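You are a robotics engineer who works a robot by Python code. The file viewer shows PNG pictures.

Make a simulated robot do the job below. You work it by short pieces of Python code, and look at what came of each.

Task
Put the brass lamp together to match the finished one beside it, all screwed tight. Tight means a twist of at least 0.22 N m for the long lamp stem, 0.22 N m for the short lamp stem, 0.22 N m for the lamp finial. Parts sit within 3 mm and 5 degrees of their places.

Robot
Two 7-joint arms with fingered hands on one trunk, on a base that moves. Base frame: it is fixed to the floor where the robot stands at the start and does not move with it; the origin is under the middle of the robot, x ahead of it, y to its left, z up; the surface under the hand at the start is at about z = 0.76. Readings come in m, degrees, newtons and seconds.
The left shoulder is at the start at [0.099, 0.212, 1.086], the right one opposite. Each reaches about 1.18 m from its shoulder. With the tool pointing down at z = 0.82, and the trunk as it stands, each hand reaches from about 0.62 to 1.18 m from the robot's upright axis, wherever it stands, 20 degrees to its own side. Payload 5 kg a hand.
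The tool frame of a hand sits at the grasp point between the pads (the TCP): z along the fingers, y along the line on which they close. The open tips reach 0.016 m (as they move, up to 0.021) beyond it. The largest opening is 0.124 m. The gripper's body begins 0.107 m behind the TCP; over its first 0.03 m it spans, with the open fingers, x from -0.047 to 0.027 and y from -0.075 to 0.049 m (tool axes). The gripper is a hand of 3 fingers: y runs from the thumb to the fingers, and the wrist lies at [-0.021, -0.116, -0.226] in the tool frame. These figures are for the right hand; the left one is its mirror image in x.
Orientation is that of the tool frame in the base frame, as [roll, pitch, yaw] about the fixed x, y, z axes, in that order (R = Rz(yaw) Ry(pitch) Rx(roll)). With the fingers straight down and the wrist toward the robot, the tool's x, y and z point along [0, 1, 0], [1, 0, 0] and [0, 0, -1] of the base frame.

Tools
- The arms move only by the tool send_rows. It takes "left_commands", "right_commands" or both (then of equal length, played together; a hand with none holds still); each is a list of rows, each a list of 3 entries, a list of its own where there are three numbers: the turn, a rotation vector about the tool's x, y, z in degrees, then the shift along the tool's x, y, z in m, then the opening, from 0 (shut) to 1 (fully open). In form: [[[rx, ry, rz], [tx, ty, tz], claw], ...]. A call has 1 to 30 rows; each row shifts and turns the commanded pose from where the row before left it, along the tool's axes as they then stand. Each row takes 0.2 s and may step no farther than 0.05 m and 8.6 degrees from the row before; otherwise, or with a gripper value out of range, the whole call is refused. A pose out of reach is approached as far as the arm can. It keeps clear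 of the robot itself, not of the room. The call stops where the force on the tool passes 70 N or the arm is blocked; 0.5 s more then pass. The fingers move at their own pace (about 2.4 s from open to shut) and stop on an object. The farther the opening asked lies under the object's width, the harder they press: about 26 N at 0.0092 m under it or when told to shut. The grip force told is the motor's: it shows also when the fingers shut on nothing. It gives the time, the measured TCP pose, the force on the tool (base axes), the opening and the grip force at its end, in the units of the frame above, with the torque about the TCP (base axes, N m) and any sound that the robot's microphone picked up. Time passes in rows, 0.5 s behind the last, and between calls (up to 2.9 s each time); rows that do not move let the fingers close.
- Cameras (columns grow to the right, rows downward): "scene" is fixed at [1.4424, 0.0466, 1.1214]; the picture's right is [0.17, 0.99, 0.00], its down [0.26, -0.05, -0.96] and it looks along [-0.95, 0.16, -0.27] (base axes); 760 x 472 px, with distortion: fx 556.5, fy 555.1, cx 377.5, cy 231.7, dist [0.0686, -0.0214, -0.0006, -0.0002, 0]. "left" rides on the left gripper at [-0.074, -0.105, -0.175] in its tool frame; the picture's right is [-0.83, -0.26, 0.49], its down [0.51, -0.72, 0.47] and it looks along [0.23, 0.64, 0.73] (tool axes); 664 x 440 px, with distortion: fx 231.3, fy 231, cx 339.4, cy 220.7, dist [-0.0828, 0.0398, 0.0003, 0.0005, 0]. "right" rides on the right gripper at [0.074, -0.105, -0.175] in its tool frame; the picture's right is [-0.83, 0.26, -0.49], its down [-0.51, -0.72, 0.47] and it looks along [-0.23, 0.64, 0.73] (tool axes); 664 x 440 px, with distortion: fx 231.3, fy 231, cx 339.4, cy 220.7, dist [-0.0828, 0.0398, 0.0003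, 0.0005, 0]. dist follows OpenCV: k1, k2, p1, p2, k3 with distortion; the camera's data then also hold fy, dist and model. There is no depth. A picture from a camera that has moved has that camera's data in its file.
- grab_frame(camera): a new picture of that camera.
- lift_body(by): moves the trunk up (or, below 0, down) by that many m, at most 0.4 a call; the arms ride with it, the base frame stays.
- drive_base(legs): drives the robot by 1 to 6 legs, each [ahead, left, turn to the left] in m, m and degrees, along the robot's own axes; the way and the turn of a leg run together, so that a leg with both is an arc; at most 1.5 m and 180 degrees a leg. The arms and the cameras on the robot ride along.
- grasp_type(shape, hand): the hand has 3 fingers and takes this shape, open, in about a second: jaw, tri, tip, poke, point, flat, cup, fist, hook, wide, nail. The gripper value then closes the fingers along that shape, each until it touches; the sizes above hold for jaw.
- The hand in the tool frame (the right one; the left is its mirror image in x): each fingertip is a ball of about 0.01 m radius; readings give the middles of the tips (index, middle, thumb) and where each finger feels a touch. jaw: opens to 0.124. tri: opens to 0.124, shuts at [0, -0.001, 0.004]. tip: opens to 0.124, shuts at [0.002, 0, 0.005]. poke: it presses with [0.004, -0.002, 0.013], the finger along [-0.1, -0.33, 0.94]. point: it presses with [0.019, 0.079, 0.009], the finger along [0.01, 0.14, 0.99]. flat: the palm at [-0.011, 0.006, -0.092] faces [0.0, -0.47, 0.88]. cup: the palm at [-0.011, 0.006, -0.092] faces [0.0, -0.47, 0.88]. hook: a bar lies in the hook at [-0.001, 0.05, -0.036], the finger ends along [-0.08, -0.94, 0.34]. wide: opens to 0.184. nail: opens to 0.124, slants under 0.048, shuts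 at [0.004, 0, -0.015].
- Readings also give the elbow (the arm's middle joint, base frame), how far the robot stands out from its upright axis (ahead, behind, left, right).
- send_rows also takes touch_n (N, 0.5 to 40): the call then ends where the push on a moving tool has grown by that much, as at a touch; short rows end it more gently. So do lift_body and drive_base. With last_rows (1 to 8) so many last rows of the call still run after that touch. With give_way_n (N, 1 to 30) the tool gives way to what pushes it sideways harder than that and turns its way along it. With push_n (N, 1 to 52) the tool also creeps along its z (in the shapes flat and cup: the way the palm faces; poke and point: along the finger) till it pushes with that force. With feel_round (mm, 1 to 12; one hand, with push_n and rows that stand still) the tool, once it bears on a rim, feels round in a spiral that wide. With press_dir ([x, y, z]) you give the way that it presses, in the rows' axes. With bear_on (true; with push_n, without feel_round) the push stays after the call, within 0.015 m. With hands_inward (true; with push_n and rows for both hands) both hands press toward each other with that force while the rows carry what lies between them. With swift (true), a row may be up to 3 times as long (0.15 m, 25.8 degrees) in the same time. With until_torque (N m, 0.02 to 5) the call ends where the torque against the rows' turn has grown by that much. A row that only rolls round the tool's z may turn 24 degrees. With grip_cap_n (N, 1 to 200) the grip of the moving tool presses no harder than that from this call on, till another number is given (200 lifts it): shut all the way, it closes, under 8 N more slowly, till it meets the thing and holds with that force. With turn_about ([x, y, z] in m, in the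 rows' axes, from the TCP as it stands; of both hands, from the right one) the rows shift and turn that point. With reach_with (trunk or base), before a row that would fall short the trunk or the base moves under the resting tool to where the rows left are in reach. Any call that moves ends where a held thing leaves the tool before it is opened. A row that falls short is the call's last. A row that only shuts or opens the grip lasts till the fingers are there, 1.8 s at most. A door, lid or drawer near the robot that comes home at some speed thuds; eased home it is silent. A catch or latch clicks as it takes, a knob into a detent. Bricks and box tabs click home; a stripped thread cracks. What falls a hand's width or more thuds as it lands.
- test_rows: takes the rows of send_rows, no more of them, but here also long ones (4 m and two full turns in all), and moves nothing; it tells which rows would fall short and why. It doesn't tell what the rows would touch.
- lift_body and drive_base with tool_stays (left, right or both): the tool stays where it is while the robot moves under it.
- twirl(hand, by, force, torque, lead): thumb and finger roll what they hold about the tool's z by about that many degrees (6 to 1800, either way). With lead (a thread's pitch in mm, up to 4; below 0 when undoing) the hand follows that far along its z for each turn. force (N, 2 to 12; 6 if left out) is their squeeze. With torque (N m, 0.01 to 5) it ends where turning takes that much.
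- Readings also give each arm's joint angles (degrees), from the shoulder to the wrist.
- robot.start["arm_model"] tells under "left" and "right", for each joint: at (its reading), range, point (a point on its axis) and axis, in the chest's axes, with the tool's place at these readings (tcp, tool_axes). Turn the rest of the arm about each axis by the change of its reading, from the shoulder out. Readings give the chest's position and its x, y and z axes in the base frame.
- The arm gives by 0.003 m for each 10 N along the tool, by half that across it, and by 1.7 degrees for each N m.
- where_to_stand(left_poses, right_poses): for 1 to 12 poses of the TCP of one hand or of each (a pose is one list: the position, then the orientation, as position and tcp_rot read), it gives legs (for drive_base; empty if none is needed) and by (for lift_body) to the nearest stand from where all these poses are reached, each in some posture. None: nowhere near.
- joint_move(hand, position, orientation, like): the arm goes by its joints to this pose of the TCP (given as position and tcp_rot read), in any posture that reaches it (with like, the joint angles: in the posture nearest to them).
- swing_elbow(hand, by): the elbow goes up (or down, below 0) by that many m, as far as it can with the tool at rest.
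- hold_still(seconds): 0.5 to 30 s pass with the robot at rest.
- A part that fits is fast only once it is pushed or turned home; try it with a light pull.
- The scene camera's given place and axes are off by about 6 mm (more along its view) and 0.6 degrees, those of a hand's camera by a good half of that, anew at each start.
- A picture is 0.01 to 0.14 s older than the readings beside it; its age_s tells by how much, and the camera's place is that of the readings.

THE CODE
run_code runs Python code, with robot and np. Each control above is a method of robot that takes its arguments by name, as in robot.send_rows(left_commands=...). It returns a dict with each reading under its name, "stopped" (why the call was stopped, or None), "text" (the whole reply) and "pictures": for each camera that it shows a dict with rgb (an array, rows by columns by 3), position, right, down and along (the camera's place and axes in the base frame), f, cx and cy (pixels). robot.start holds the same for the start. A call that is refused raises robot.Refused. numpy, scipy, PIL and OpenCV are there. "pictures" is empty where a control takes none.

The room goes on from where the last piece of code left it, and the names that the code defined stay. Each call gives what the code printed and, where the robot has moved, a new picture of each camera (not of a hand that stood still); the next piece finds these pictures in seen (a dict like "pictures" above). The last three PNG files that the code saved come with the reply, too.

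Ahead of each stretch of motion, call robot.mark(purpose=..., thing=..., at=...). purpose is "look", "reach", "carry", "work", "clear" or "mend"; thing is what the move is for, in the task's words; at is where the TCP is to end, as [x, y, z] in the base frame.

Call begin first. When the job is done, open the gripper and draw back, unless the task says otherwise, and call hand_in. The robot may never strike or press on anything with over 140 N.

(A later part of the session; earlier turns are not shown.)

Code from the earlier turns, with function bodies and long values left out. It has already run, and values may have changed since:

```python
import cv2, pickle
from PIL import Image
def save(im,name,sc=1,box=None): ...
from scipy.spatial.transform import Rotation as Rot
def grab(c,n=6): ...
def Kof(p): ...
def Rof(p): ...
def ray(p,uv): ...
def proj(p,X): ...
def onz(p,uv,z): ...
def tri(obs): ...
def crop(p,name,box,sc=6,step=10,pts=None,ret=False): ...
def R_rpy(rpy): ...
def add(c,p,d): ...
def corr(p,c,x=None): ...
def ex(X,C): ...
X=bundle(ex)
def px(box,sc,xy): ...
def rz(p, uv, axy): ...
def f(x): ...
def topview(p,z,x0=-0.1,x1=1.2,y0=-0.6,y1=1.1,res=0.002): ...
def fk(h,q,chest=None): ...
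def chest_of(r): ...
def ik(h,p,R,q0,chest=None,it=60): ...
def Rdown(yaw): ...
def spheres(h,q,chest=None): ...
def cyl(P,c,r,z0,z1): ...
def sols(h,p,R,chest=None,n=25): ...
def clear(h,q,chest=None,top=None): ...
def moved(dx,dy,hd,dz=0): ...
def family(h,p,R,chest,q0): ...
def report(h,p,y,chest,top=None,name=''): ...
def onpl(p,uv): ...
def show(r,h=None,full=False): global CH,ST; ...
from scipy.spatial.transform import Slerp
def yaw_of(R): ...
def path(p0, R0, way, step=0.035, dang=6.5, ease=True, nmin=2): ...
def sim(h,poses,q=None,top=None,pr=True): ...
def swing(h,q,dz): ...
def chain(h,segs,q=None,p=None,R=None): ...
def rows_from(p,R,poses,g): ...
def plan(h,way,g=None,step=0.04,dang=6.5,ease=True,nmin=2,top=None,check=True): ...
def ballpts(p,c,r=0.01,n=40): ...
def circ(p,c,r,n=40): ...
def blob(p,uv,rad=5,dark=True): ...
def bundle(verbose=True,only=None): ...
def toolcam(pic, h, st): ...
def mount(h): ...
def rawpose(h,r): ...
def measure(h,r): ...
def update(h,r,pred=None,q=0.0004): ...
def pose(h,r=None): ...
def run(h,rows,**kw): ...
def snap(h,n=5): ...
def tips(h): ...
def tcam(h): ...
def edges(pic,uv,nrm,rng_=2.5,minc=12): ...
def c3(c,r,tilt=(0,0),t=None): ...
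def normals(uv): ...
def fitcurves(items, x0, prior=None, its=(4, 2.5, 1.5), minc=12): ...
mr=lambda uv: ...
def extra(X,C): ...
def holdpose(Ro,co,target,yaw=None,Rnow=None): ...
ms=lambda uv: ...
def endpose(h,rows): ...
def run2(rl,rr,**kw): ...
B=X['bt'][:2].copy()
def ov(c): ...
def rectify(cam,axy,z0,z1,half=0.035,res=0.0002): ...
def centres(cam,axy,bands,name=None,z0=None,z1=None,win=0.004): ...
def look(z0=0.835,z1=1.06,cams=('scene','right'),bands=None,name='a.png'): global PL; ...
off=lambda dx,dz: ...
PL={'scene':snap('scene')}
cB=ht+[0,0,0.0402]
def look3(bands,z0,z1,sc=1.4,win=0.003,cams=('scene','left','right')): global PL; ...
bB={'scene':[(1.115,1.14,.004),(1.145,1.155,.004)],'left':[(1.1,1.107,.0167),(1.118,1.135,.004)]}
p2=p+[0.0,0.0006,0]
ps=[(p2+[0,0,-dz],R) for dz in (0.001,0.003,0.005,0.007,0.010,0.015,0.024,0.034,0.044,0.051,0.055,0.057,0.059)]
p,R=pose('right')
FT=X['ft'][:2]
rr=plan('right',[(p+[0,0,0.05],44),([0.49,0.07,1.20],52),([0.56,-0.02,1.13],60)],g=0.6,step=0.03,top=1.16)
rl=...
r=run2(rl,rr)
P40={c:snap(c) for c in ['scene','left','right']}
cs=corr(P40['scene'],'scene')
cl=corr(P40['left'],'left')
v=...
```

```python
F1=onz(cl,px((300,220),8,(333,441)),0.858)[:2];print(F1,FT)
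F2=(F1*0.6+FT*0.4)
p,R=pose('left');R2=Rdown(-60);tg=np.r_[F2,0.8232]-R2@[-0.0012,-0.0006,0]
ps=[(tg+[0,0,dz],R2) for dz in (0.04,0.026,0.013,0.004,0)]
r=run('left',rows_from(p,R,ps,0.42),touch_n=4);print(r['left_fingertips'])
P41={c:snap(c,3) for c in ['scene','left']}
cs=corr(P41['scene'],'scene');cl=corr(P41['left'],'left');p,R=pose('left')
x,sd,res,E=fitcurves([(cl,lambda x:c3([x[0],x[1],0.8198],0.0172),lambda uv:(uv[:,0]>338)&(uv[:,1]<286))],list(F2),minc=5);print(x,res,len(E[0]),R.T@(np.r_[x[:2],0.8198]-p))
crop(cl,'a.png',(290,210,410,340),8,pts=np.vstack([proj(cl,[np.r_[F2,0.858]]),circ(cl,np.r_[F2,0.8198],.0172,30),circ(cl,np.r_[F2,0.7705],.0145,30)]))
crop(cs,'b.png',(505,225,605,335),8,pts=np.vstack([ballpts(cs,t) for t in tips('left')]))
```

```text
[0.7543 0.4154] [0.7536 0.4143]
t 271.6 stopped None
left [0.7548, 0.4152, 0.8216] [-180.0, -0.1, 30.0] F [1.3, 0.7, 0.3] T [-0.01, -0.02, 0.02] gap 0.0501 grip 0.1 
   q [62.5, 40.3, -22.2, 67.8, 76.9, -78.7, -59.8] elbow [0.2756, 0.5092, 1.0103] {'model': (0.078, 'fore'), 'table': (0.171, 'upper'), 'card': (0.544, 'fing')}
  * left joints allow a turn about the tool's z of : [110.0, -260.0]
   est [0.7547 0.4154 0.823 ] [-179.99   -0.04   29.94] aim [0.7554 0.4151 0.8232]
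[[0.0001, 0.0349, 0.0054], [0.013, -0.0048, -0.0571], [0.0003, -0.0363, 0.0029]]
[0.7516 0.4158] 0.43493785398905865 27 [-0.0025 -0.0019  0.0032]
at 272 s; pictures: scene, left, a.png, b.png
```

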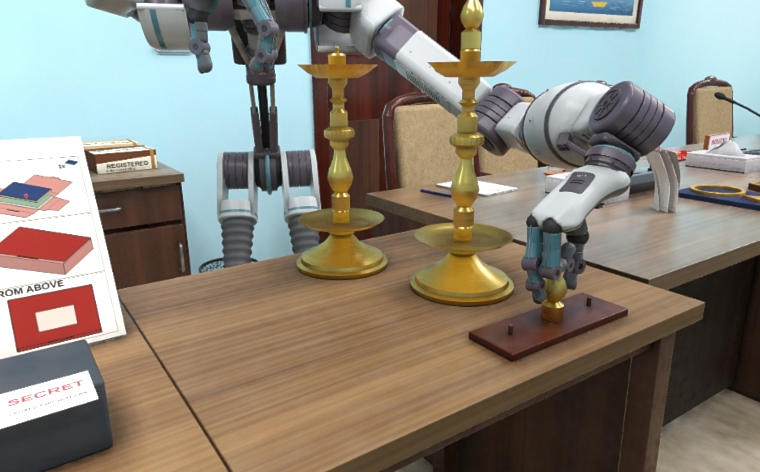

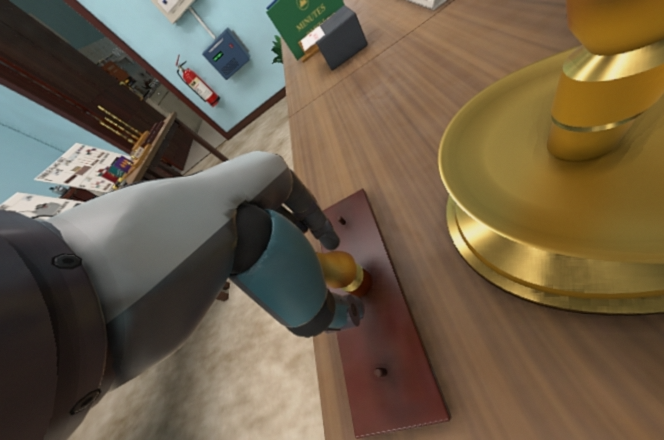

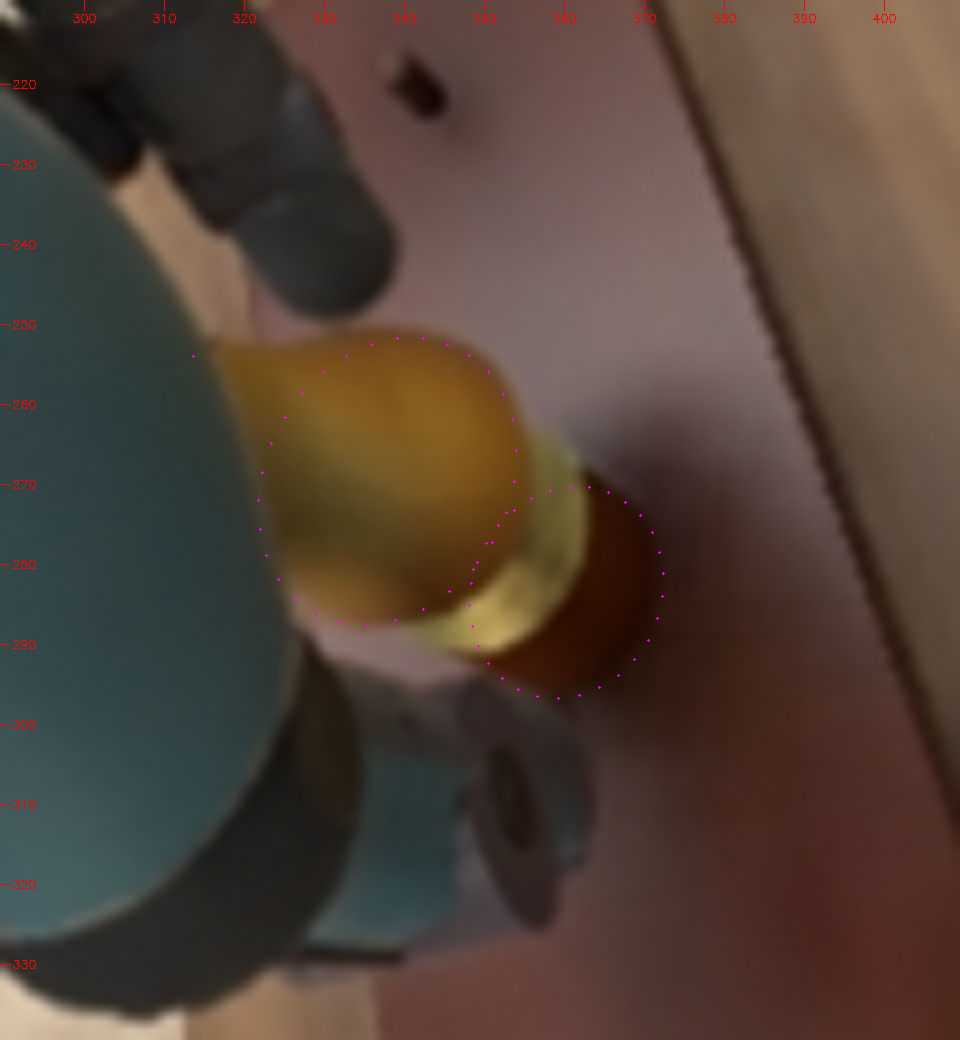

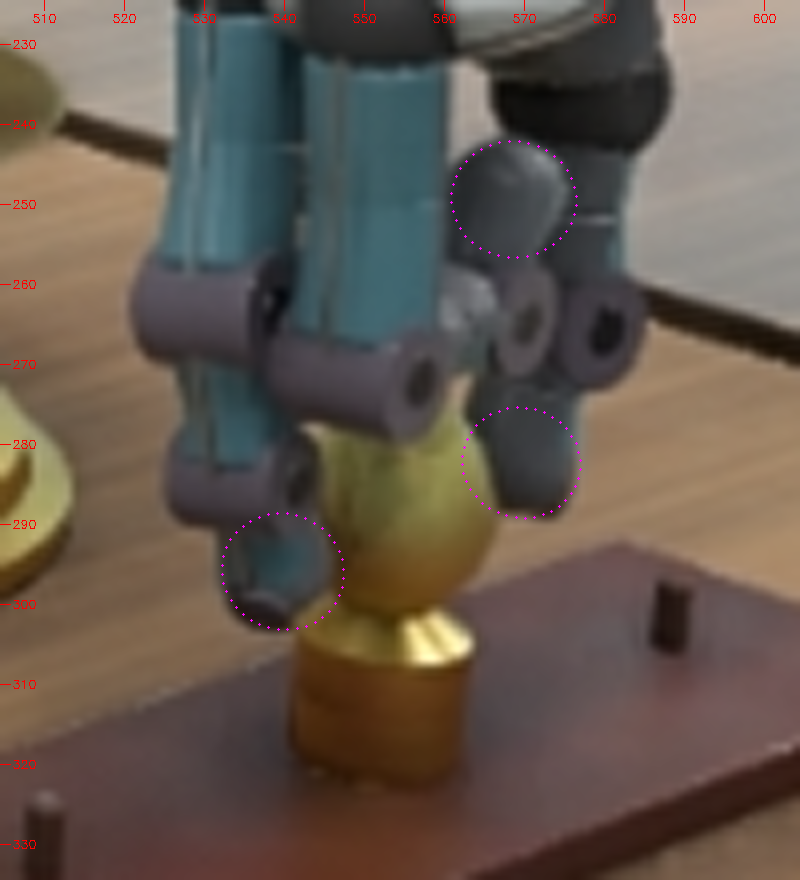

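```python
r=run('left',[[[0,0,0],[0,0,0],0.0]],grip_cap_n=15);print(r['left_fingertips'])
P42={c:snap(c,3) for c in ['left']};pgF=pose('left')
t=r.get('left_touch')
if t and t[0] and t[2] and r['left_gripper_force']>6:
    robot.mark(purpose='carry',thing='lamp finial',at=[B[0],B[1],1.205])
    p,R=pose('left')
    ps=[(p+[0,0,dz],R) for dz in (0.003,0.009,0.018,0.03,0.04)]
    r=run('left',rows_from(p,R,ps,0));print(r['left_fingertips'])
P43={c:snap(c,3) for c in ['scene','left']}
Image.fromarray(np.hstack([crop(P42['left'],'',(300,220,400,330),7,ret=True),crop(P43['left'],'',(300,220,400,330),7,ret=True)])).save('a.png')
crop(P43['scene'],'b.png',(505,205,605,335),7)
```

```text
t 273.5 stopped None
left [0.7541, 0.4167, 0.8219] [-180.0, 0.0, 30.0] F [-0.3, -0.1, 0.0] T [0.04, 0.02, 0.02] gap 0.0314 grip 15.1 
   q [62.5, 40.3, -22.2, 67.7, 76.9, -78.6, -59.8] elbow [0.2756, 0.5092, 1.0103] {'model': (0.079, 'fore'), 'table': (0.171, 'upper'), 'card': (0.545, 'fing')}
  * left_mean force : [-0.06, -0.15, 0.04]
  * left_touch : [[-0.0016, 0.0185, 0.0028], None, [0.0002, -0.0158, 0.0031]]
  * right_mean force : [0.17, -0.14, -0.2]
  * left joints allow a turn about the tool's z of : [110.0, -260.0]
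   est [0.7545 0.4159 0.8227] [179.99  -0.02  29.93] aim [0.7547 0.4154 0.823 ]
[[-0.0017, 0.0267, 0.0042], [0.0131, -0.0046, -0.0623], [0.0002, -0.0236, 0.0031]]
t 274.9 stopped None
left [0.7541, 0.4158, 0.8601] [-179.9, -0.1, 30.0] F [-0.8, 0.0, -3.4] T [0.02, -0.01, 0.01] gap 0.0311 grip 15.5 
   q [64.0, 41.4, -21.8, 70.2, 77.2, -81.1, -57.1] elbow [0.2762, 0.5184, 1.0205] {'model': (0.067, 'fore'), 'table': (0.182, 'upper'), 'card': (0.552, 'fing')}
  * left_touch : [[-0.0024, 0.0205, 0.0029], None, [0.0014, -0.0157, 0.003]]
  * left joints allow a turn about the tool's z of : [120.0, -150.0]
   est [0.7546 0.4163 0.862 ] [-179.96   -0.05   29.93] aim [0.7545 0.4159 0.8627]
[[-0.0017, 0.0267, 0.0042], [0.0138, -0.0033, -0.0702], [0.0002, -0.0236, 0.0031]]
at 275 s; pictures: scene, left, a.png, b.png
```

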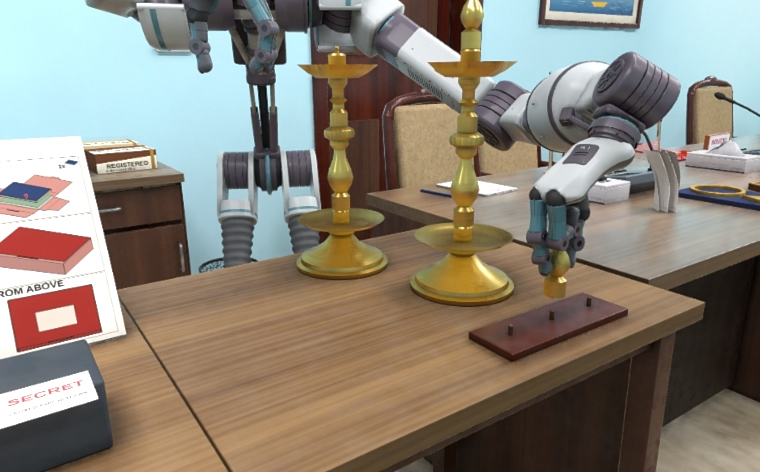

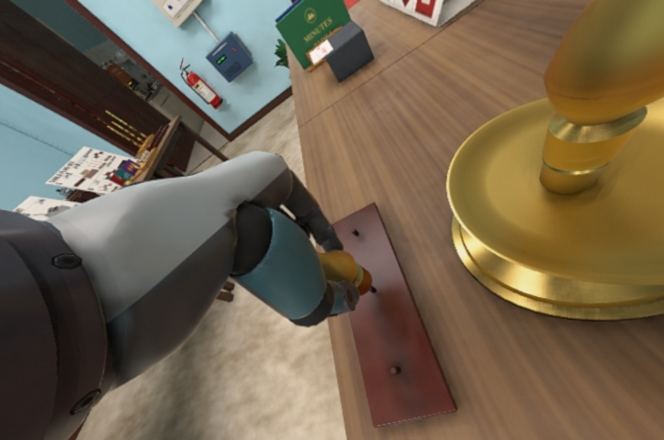

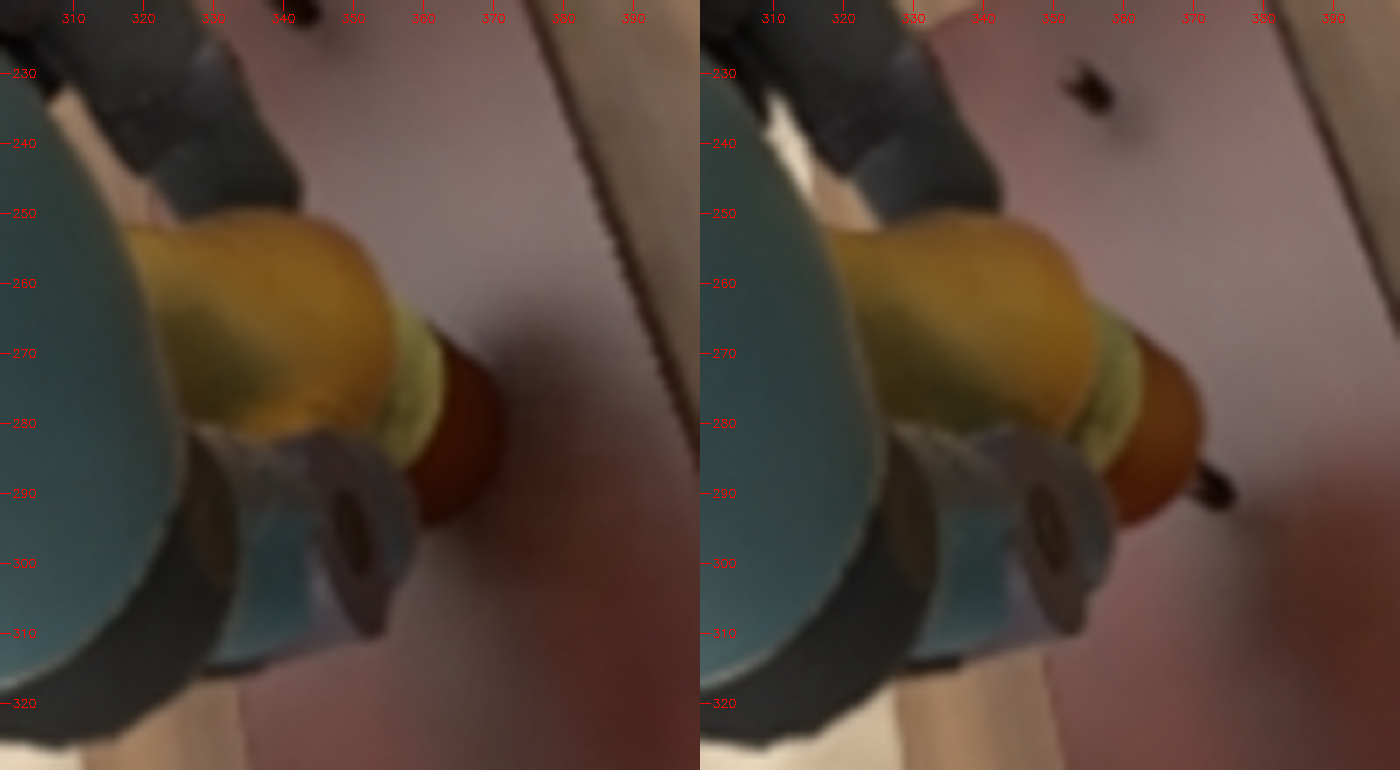

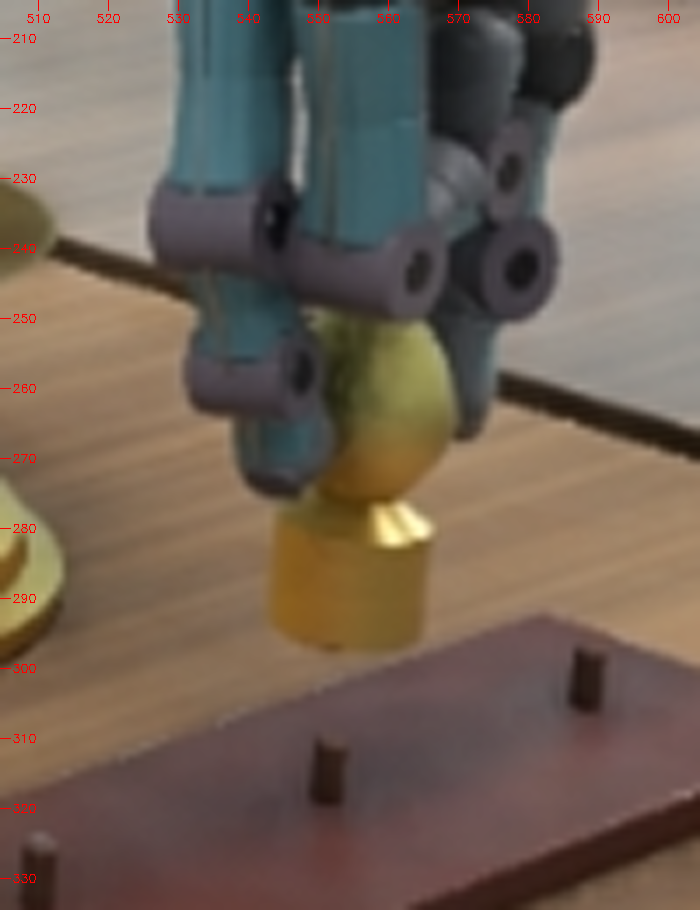

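```python
cF=np.array([-0.0008,0.0012,0.0522])
Bt=B+[0.0008,-0.0006]
for yaw in (-55,-66):
    R2=Rdown(yaw);tg=np.r_[Bt,1.170]-R2@cF
    way=[([.72,.49,.92],-60),([.60,.54,1.03],-58),([.44,.48,1.16],-60),([.395,.31,1.235],yaw),(tg+[-0.008,0.03,0.012],yaw),(tg,yaw)]
    rows=plan('left',way,g=0,step=0.035)
    q=None
    for i,(p_,R_) in enumerate(path(*pose('left'),[(np.array(w[0],float),Rdown(w[1])) for w in way],0.035)):
        q,ok=ik('left',p_,R_,ST['left_joint angles'] if q is None else q)
        if i%3==0:print('   ',p_.round(2),q.round(),fk('left',q)[2][3].round(2),clear('left',q)['model'])
```

```text
left bad 0 q [ 10. 126.  29. 137. 122. -36.   1.] elbow [0.11 0.59 1.56] margin (7, 4) {'model': (0.058, 'fing'), 'table': (0.187, 'upper'), 'card': (0.403, 'fing')}
27 rows; every row is in reach
    [0.75 0.43 0.87] [ 64.  42. -21.  70.  78. -82. -57.] [0.27 0.52 1.03] (0.075, 'fore')
    [0.71 0.5  0.93] [ 63.  49. -17.  74.  83. -87. -58.] [0.24 0.57 1.05] (0.117, 'hand')
    [0.64 0.53 0.99] [ 56.  58. -10.  84.  89. -89. -53.] [0.18 0.61 1.08] (0.096, 'fing')
    [0.57 0.54 1.06] [ 44.  67.   1.  96.  98. -89. -47.] [0.11 0.65 1.12] (0.07, 'fing')
    [0.48 0.51 1.12] [ 27.  70.  22. 109. 104. -92. -40.] [0.05 0.67 1.13] (0.059, 'fing')
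    [0.43 0.46 1.17] [ 25.  70.  31. 118. 107. -96. -30.] [0.05 0.67 1.13] (0.083, 'fing')
    [0.4  0.37 1.22] [ 29.  77.  28. 128. 112. -89. -15.] [0.05 0.68 1.19] (0.099, 'fing')
    [0.4  0.27 1.23] [ 30.  99.  18. 135. 118. -63.  -7.] [0.04 0.68 1.37] (0.132, 'fing')
    [0.42 0.18 1.23] [ 14. 120.  27. 137. 123. -42.  -2.] [0.09 0.62 1.53] (0.168, 'hand')
left bad 0 q [  8. 126.  29. 134. 135. -37. -20.] elbow [0.12 0.59 1.56] margin (10, 4) {'model': (0.058, 'fing'), 'table': (0.187, 'upper'), 'card': (0.401, 'fing')}
27 rows; every row is in reach
    [0.75 0.43 0.87] [ 64.  42. -21.  70.  78. -82. -57.] [0.27 0.52 1.03] (0.075, 'fore')
    [0.71 0.5  0.93] [ 63.  49. -17.  74.  83. -87. -58.] [0.24 0.57 1.05] (0.117, 'hand')
    [0.64 0.53 0.99] [ 56.  58. -10.  84.  89. -89. -53.] [0.18 0.61 1.08] (0.096, 'fing')
    [0.57 0.54 1.06] [ 44.  67.   1.  96.  98. -89. -47.] [0.11 0.65 1.12] (0.07, 'fing')
    [0.48 0.51 1.12] [ 27.  70.  22. 109. 104. -92. -40.] [0.05 0.67 1.13] (0.059, 'fing')
    [0.43 0.46 1.17] [ 25.  70.  30. 117. 108. -97. -31.] [0.05 0.67 1.14] (0.083, 'fing')
    [0.4  0.37 1.22] [ 31.  79.  24. 126. 116. -89. -22.] [0.06 0.68 1.2 ] (0.104, 'fing')
    [0.4  0.27 1.23] [ 29. 104.  15. 132. 128. -61. -24.] [0.04 0.67 1.4 ] (0.141, 'fing')
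    [0.42 0.18 1.23] [ 12. 121.  27. 134. 135. -43. -22.] [0.09 0.61 1.53] (0.166, 'hand')
at 275 s; pictures: scene
```

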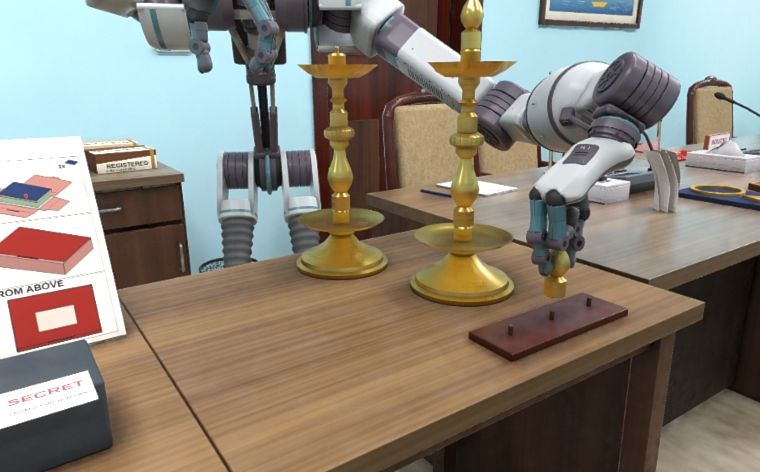

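```python
yaw=-58;R2=Rdown(yaw);tg=np.r_[Bt,1.171]-R2@cF
rows=plan('left',[([.72,.49,.92],-60),([.60,.545,1.03],-58),([.435,.485,1.16],-60),([.395,.33,1.24],yaw),([.41,.23,1.245],yaw)],g=0,step=0.033)
r=run('left',rows)
if r['stopped'] is None and np.linalg.norm(pose('left')[0]-[.41,.23,1.245])<0.01:
    rows=plan('left',[(tg+[-0.003,0.015,0.010],yaw),(tg,yaw)],g=0,step=0.022)
    r=run('left',rows);print(r['left_fingertips'])
update('right',r,pose('right'),q=0.0003)
bF={'scene':[(1.134,1.143,.015),(1.149,1.157,.004),(1.175,1.19,.0147),(1.216,1.222,.017)],'right':[(1.125,1.14,.015),(1.174,1.186,.0147)],'left':[(1.17,1.18,.0147)]}
look3(bF,1.11,1.27,sc=1.3,cams=('scene','right','left'))
```

```text
left bad 0 q [ 20. 111.  24. 135. 125. -53. -11.] elbow [0.05 0.65 1.46] margin (9, 4) {'model': (0.063, 'fing'), 'table': (0.187, 'upper'), 'card': (0.487, 'fing')}
26 rows; every row is in reach
t 280.7 stopped None
left [0.4091, 0.2298, 1.2444] [-180.0, 0.1, 32.0] F [0.3, -0.2, -3.2] T [0.0, 0.0, -0.03] gap 0.0314 grip 14.9 
   q [19.0, 109.7, 25.4, 134.8, 124.3, -53.5, -9.9] elbow [0.0592, 0.6559, 1.4546] {'model': (0.155, 'hand'), 'table': (0.441, 'upper'), 'card': (0.487, 'fing')}
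  * left_touch : [[-0.0013, 0.0189, 0.0034], None, [-0.0004, -0.0158, 0.0035]]
  * left joints allow a turn about the tool's z of : [180.0, -40.0]
   est [0.4093 0.23   1.2455] [-180.      0.07   32.01] aim [0.41  0.23  1.245]
left bad 0 q [  8. 125.  31. 136. 124. -37.  -3.] elbow [0.12 0.6  1.55] margin (8, 4) {'model': (0.156, 'hand'), 'table': (0.441, 'upper'), 'card': (0.402, 'fing')}
7 rows; every row is in reach
t 282.5 stopped None
left [0.429, 0.1447, 1.2225] [-180.0, 0.1, 32.0] F [-0.5, 0.0, -1.5] T [-0.03, -0.06, -0.02] gap 0.0315 grip 15.1 
   q [7.3, 124.8, 31.7, 136.1, 123.9, -37.3, -2.9] elbow [0.1188, 0.5961, 1.549] {'model': (0.176, 'hand'), 'table': (0.441, 'upper'), 'card': (0.4, 'fing')}
  * left_touch : [[-0.0024, 0.0188, 0.0031], None, [-0.0003, -0.0155, 0.0043]]
  * left joints allow a turn about the tool's z of : [190.0, -40.0]
   est [0.4295 0.1444 1.2237] [179.95   0.1   32.04] aim [0.4272 0.1462 1.2232]
[[-0.0017, 0.0267, 0.0042], [0.013, -0.0021, -0.0711], [-0.0013, -0.024, 0.0029]]
scene n [0.09 1.  ] | z1.139 c-0.82 r15.5 sd0.04 | z1.153 c-0.58 r3.8 sd1.25 | z1.183 c-0.80 r14.8 sd0.42 | z1.219 c-0.09 r14.7 sd1.11
right n [1.  0.1] | z1.132 c-0.66 r14.9 sd0.89 | z1.180 c+2.47 r15.4 sd0.05
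left n [-0.39 -0.92] | z1.175 c+1.88 r15.9 sd0.93
at 283 s; pictures: scene, left, a.png
```

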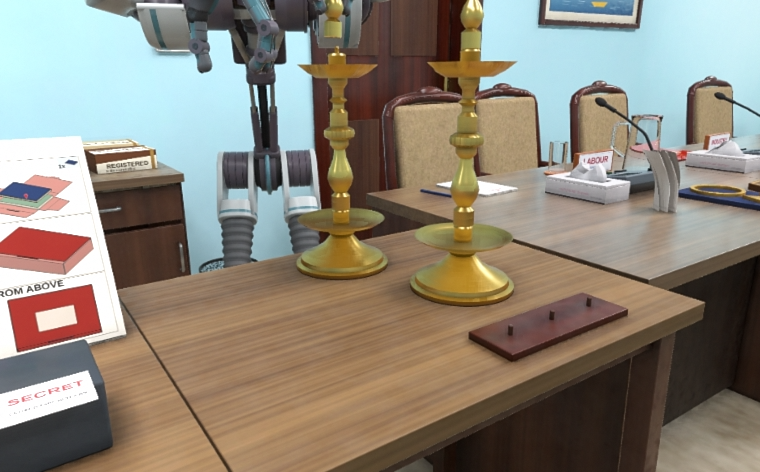

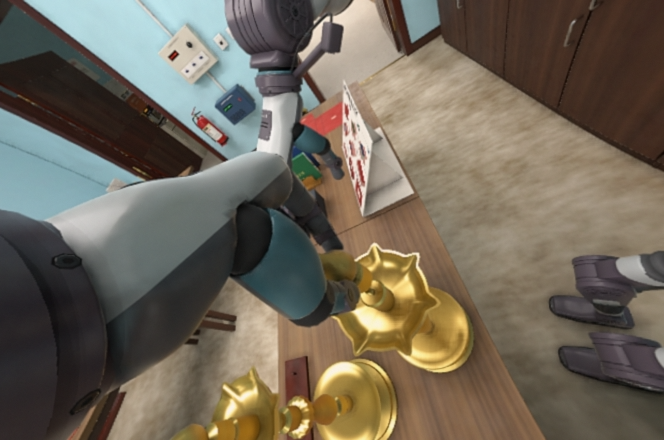

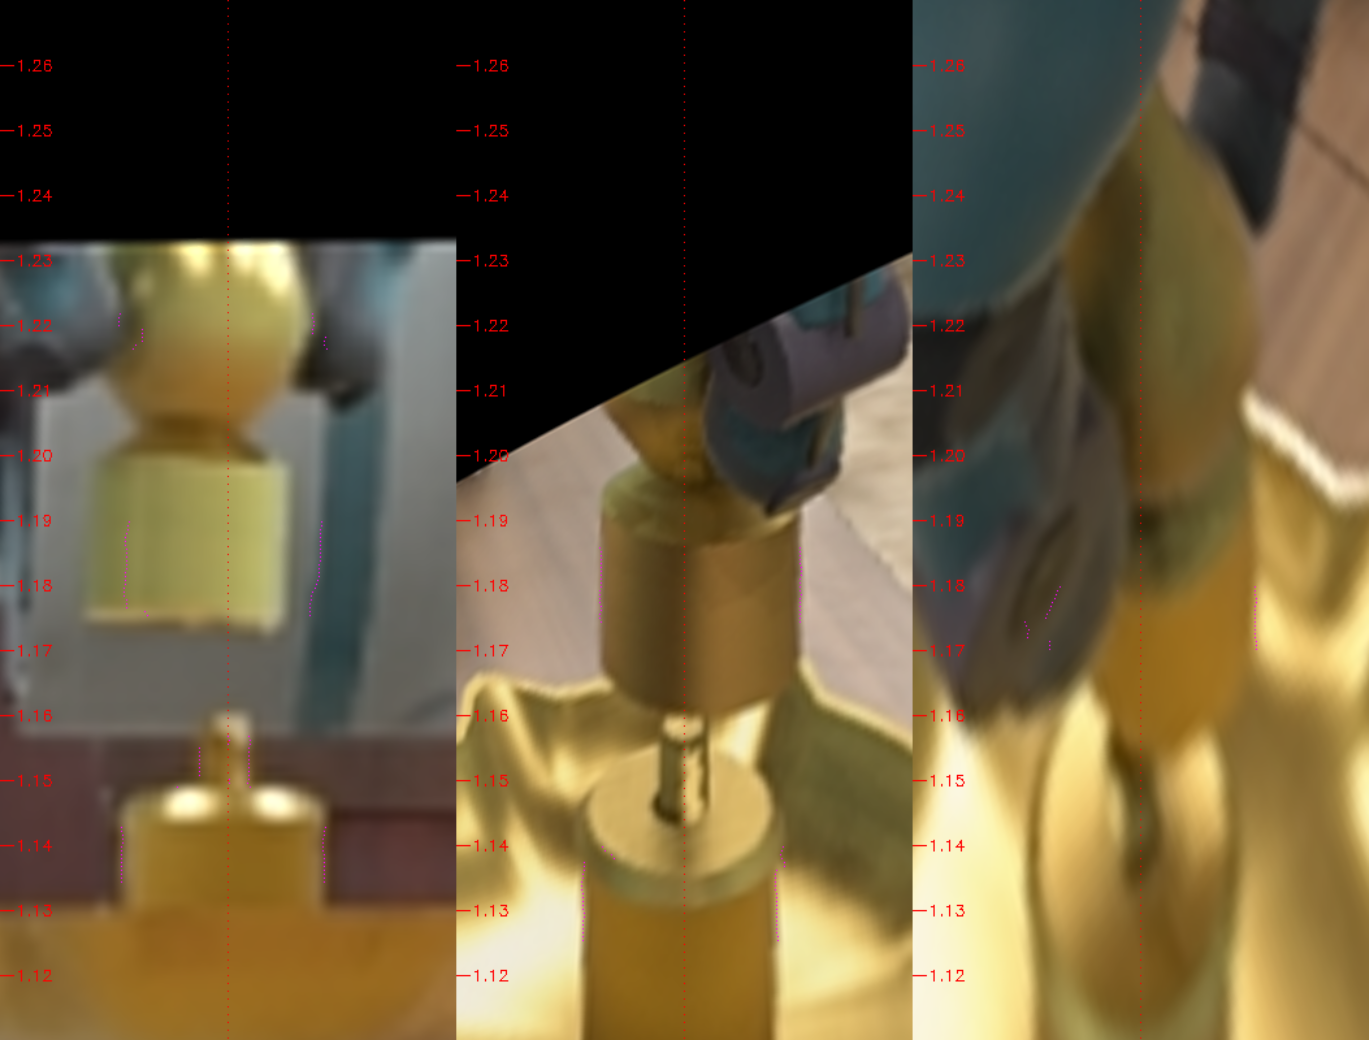

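```python
def axisfit(guess,bs,br,pics=None,z0=1.14,z1=1.235,name='b.png'):
    pics=pics or PL
    v1,o1,n1=centres(corr(pics['scene'],'scene'),guess,bs,'scene',z0,z1,win=0.003)
    v2,o2,n2=centres(corr(pics['right'],'right'),guess,br,'right',z0,z1,win=0.003)
    Image.fromarray(cv2.resize(np.hstack([v1,v2]),None,fx=2,fy=2)).save(name)
    return o1,n1,o2,n2
G=B+[0.003,-0.0063]
o=axisfit(G,[(z,z+0.004,.0152) for z in np.arange(1.177,1.196,0.004)]+[(1.2065,1.2085,.0105)],[(z,z+0.004,.0153) for z in np.arange(1.170,1.192,0.005)])
crop(PL['left'],'c.png',(300,220,400,330),8)
```

```text
scene n [0.09 1.  ] | z1.179 c-0.30 r15.0 sd0.11 | z1.183 c-0.08 r14.8 sd0.05 | z1.187 c-0.03 r15.0 sd0.04 | z1.191 c+0.07 r15.0 sd0.04 | z1.195 c+0.22 r14.9 sd0.10 | z1.208 c+0.60 r10.9 sd0.04
right n [1.   0.08] | z1.172 c+0.01 r14.8 sd0.25 | z1.177 c-0.02 r14.9 sd0.02 | z1.182 c-0.01 r14.9 sd0.03 | z1.187 c+0.05 r14.9 sd0.02 | z1.192 c-0.04 r14.9 sd0.05
at 283 s; pictures: b.png, c.png
```

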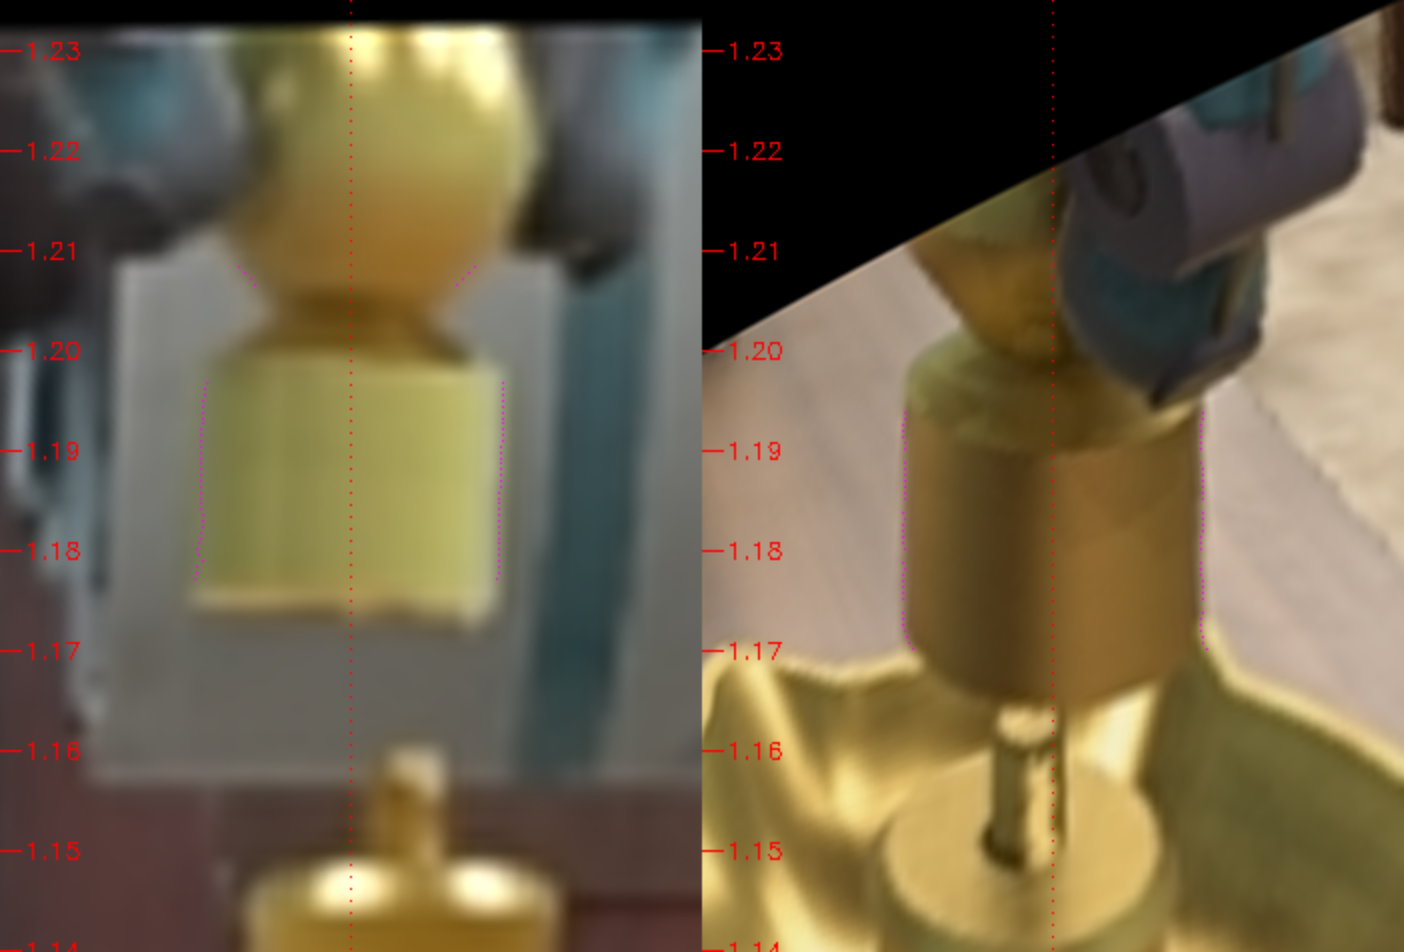

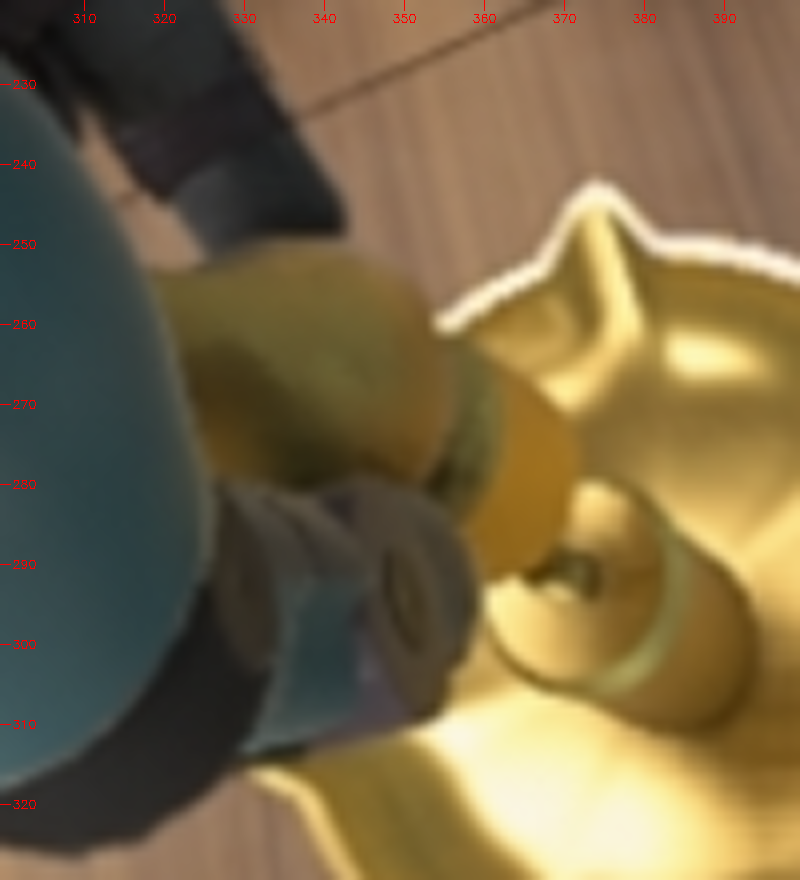

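```python
p,R=pose('left');botw=np.r_[G+[0,-0.0004],1.1735];cF=R.T@(botw-p);print(cF)
R2=Rot.from_rotvec([np.radians(1.8),0,0]).as_matrix()@R
b2=botw+[-0.0024,0.0055,0]
Rm=Slerp([0,1],Rot.from_matrix([R,R2]))
ps=[(botw+(b2-botw)*f+[0,0,-dz]-Rm(f).as_matrix()@cF,Rm(f).as_matrix()) for f,dz in ((0.5,0.002),(0.9,0.006),(1,0.009),(1,0.010))]
r=run('left',rows_from(p,R,ps,0),touch_n=4)
PL={c:snap(c) for c in ['scene','right']}
o=axisfit(B,[(1.134,1.143,.015)]+[(z,z+0.005,.0152) for z in np.arange(1.167,1.184,0.005)]+[(1.1965,1.1985,.0105)],[(1.125,1.135,.015)]+[(z,z+0.005,.0153) for z in np.arange(1.162,1.18,0.006)],z0=1.12)
```

```text
[-0.0031  0.0047  0.0502]
t 283.6 stopped None
left [0.4278, 0.1478, 1.2134] [-178.7, -1.0, 31.9] F [0.0, -0.6, -1.9] T [0.0, 0.03, -0.02] gap 0.0307 grip 15.2 
   q [7.6, 125.7, 30.6, 136.8, 122.0, -37.1, -2.0] elbow [0.1231, 0.5888, 1.5563] {'model': (0.173, 'hand'), 'table': (0.441, 'upper'), 'card': (0.397, 'fing')}
  * left_touch : [[-0.002, 0.0191, 0.0029], None, [-0.0001, -0.016, 0.0043]]
  * left joints allow a turn about the tool's z of : [190.0, -30.0]
   est [0.4276 0.1481 1.2141] [-178.63   -0.96   31.99] aim [0.4271 0.1483 1.2138]
scene n [0.09 1.  ] | z1.139 c-0.83 r15.6 sd0.04 | z1.169 c-1.63 r15.5 sd0.03 | z1.174 c-1.49 r15.5 sd0.05 | z1.179 c-1.21 r15.4 sd0.12 | z1.184 c-0.39 r14.6 sd0.28 | z1.197 c+1.95 r12.5 sd0.31
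right n [1.  0.1] | z1.130 c-0.85 r14.9 sd0.09 | z1.164 c+2.57 r16.0 sd1.35 | z1.170 c+1.92 r14.9 sd0.05 | z1.176 c+1.88 r14.9 sd0.02 | z1.182 c+1.80 r14.8 sd0.05
at 284 s; pictures: scene, left, b.png
```

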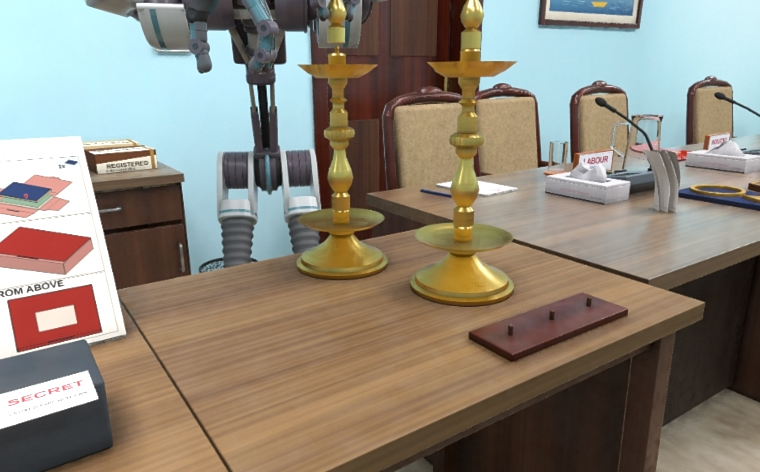

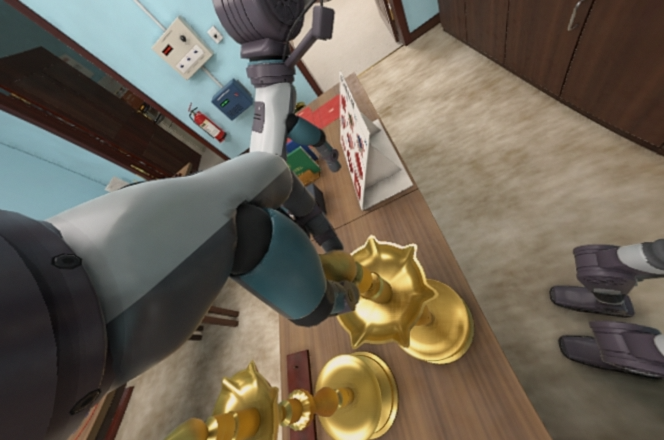

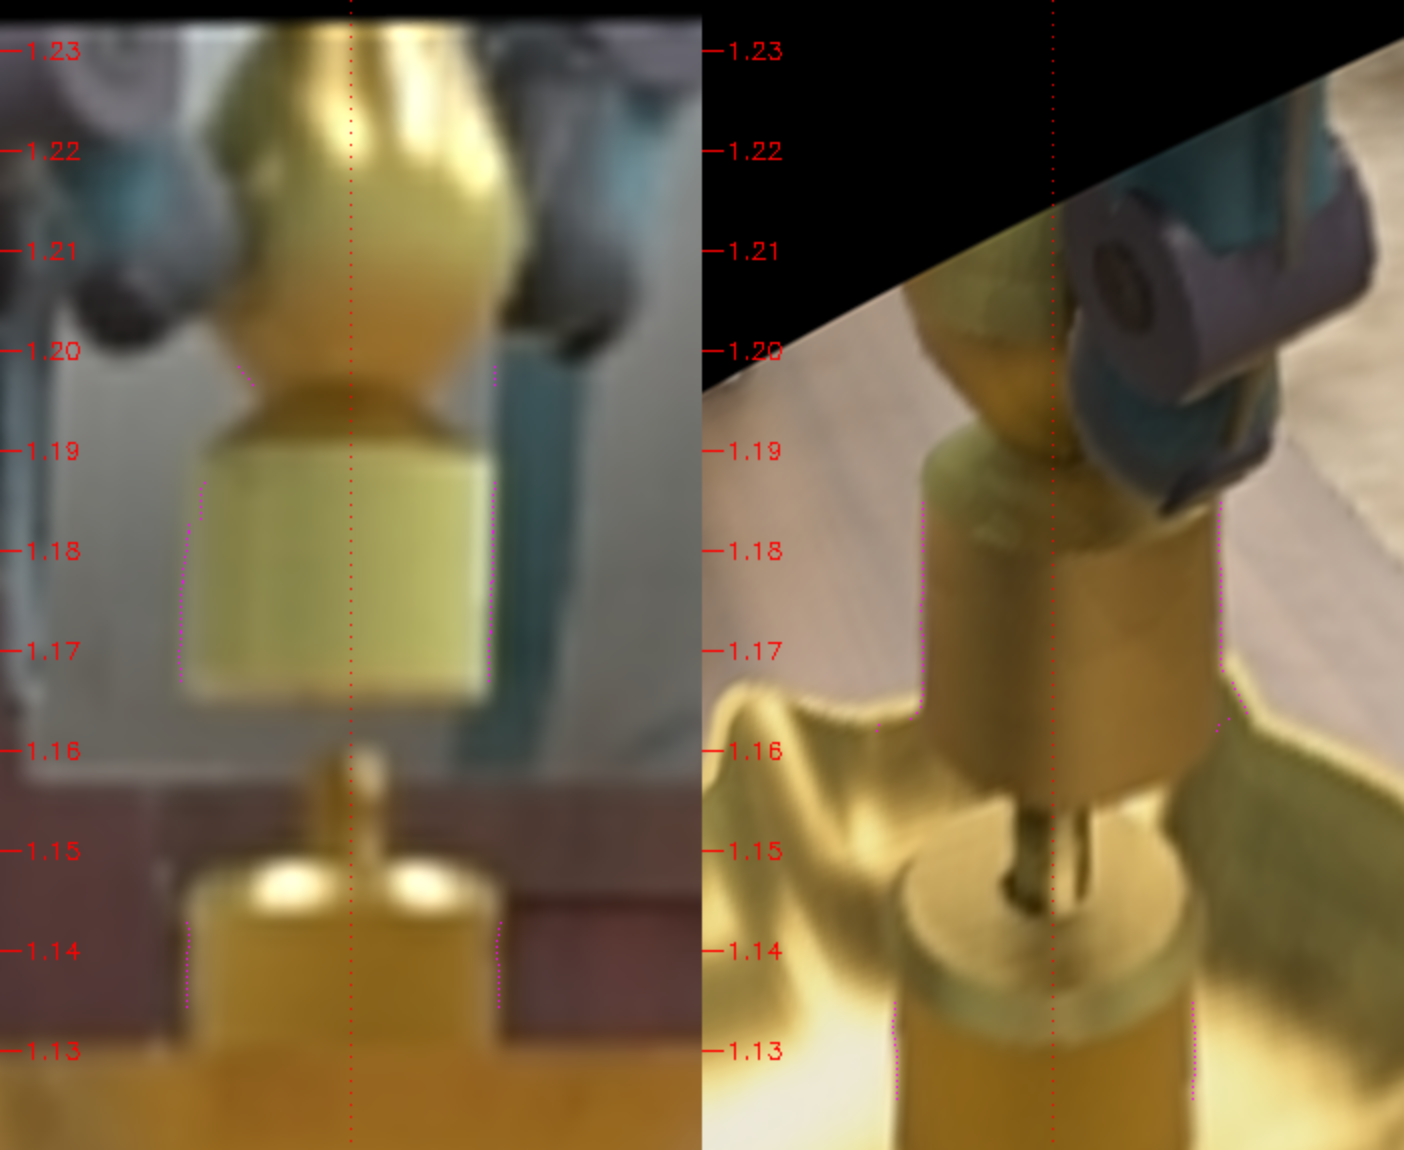

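```python
p,R=pose('left');botw=p+R@cF
R2=Rot.from_rotvec([np.radians(0.9),0,0]).as_matrix()@R
b2=botw+[-0.0020,0.0009,0]
ps=[(b2+[0,0,-dz]-R2@cF,R2) for dz in (0.0005,0.002,0.003,0.0045,0.006,0.008,0.010,0.012,0.014,0.016)]
r=run('left',rows_from(p,R,ps,0),touch_n=4)
PL={c:snap(c) for c in ['scene','right']}
o=axisfit(B,[(1.134,1.143,.015)]+[(z,z+0.005,.0152) for z in np.arange(1.162,1.176,0.005)],[(1.125,1.135,.015)]+[(z,z+0.005,.0153) for z in np.arange(1.158,1.174,0.006)],z0=1.12)
```

```text
t 285.9 stopped stopped in row 9 (left hand): the force on the tool changed by as much as was asked; the commanded pose now lies on the row's line, as far along as the tool got
left [0.4264, 0.1494, 1.2032] [-177.5, -1.4, 31.8] F [0.5, -3.0, -2.8] T [0.02, 0.04, -0.02] gap 0.0306 grip 15.1 
   q [7.6, 127.0, 29.2, 137.4, 121.1, -36.0, -1.6] elbow [0.1275, 0.5848, 1.5612] {'model': (0.169, 'thumb'), 'table': (0.44, 'upper'), 'card': (0.392, 'fing')}
  * left_touch : [[-0.0023, 0.0199, 0.003], None, [0.0001, -0.0151, 0.0041]]
  * left joints allow a turn about the tool's z of : [200.0, -30.0]
  * stopped in row 9 (left hand) : the force on the tool changed by as much as was asked; the commanded pose now lies on the row's line, as far along as the tool got
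   est [0.4263 0.1495 1.2035] [-177.52   -1.36   31.92] aim [0.4256 0.1483 1.1981]
scene n [0.09 1.  ] | z1.139 c-0.82 r15.6 sd0.04 | z1.164 c-0.20 r15.4 sd0.03 | z1.169 c-0.25 r15.2 sd0.07 | z1.174 c-0.20 r15.1 sd0.09
right n [1.  0.1] | z1.130 c-0.63 r14.8 sd0.06 | z1.160 c-1.05 r16.4 sd0.90 | z1.166 c+1.53 r16.5 sd0.72 | z1.172 c+0.78 r15.7 sd0.81
at 286 s; pictures: scene, left, b.png
```

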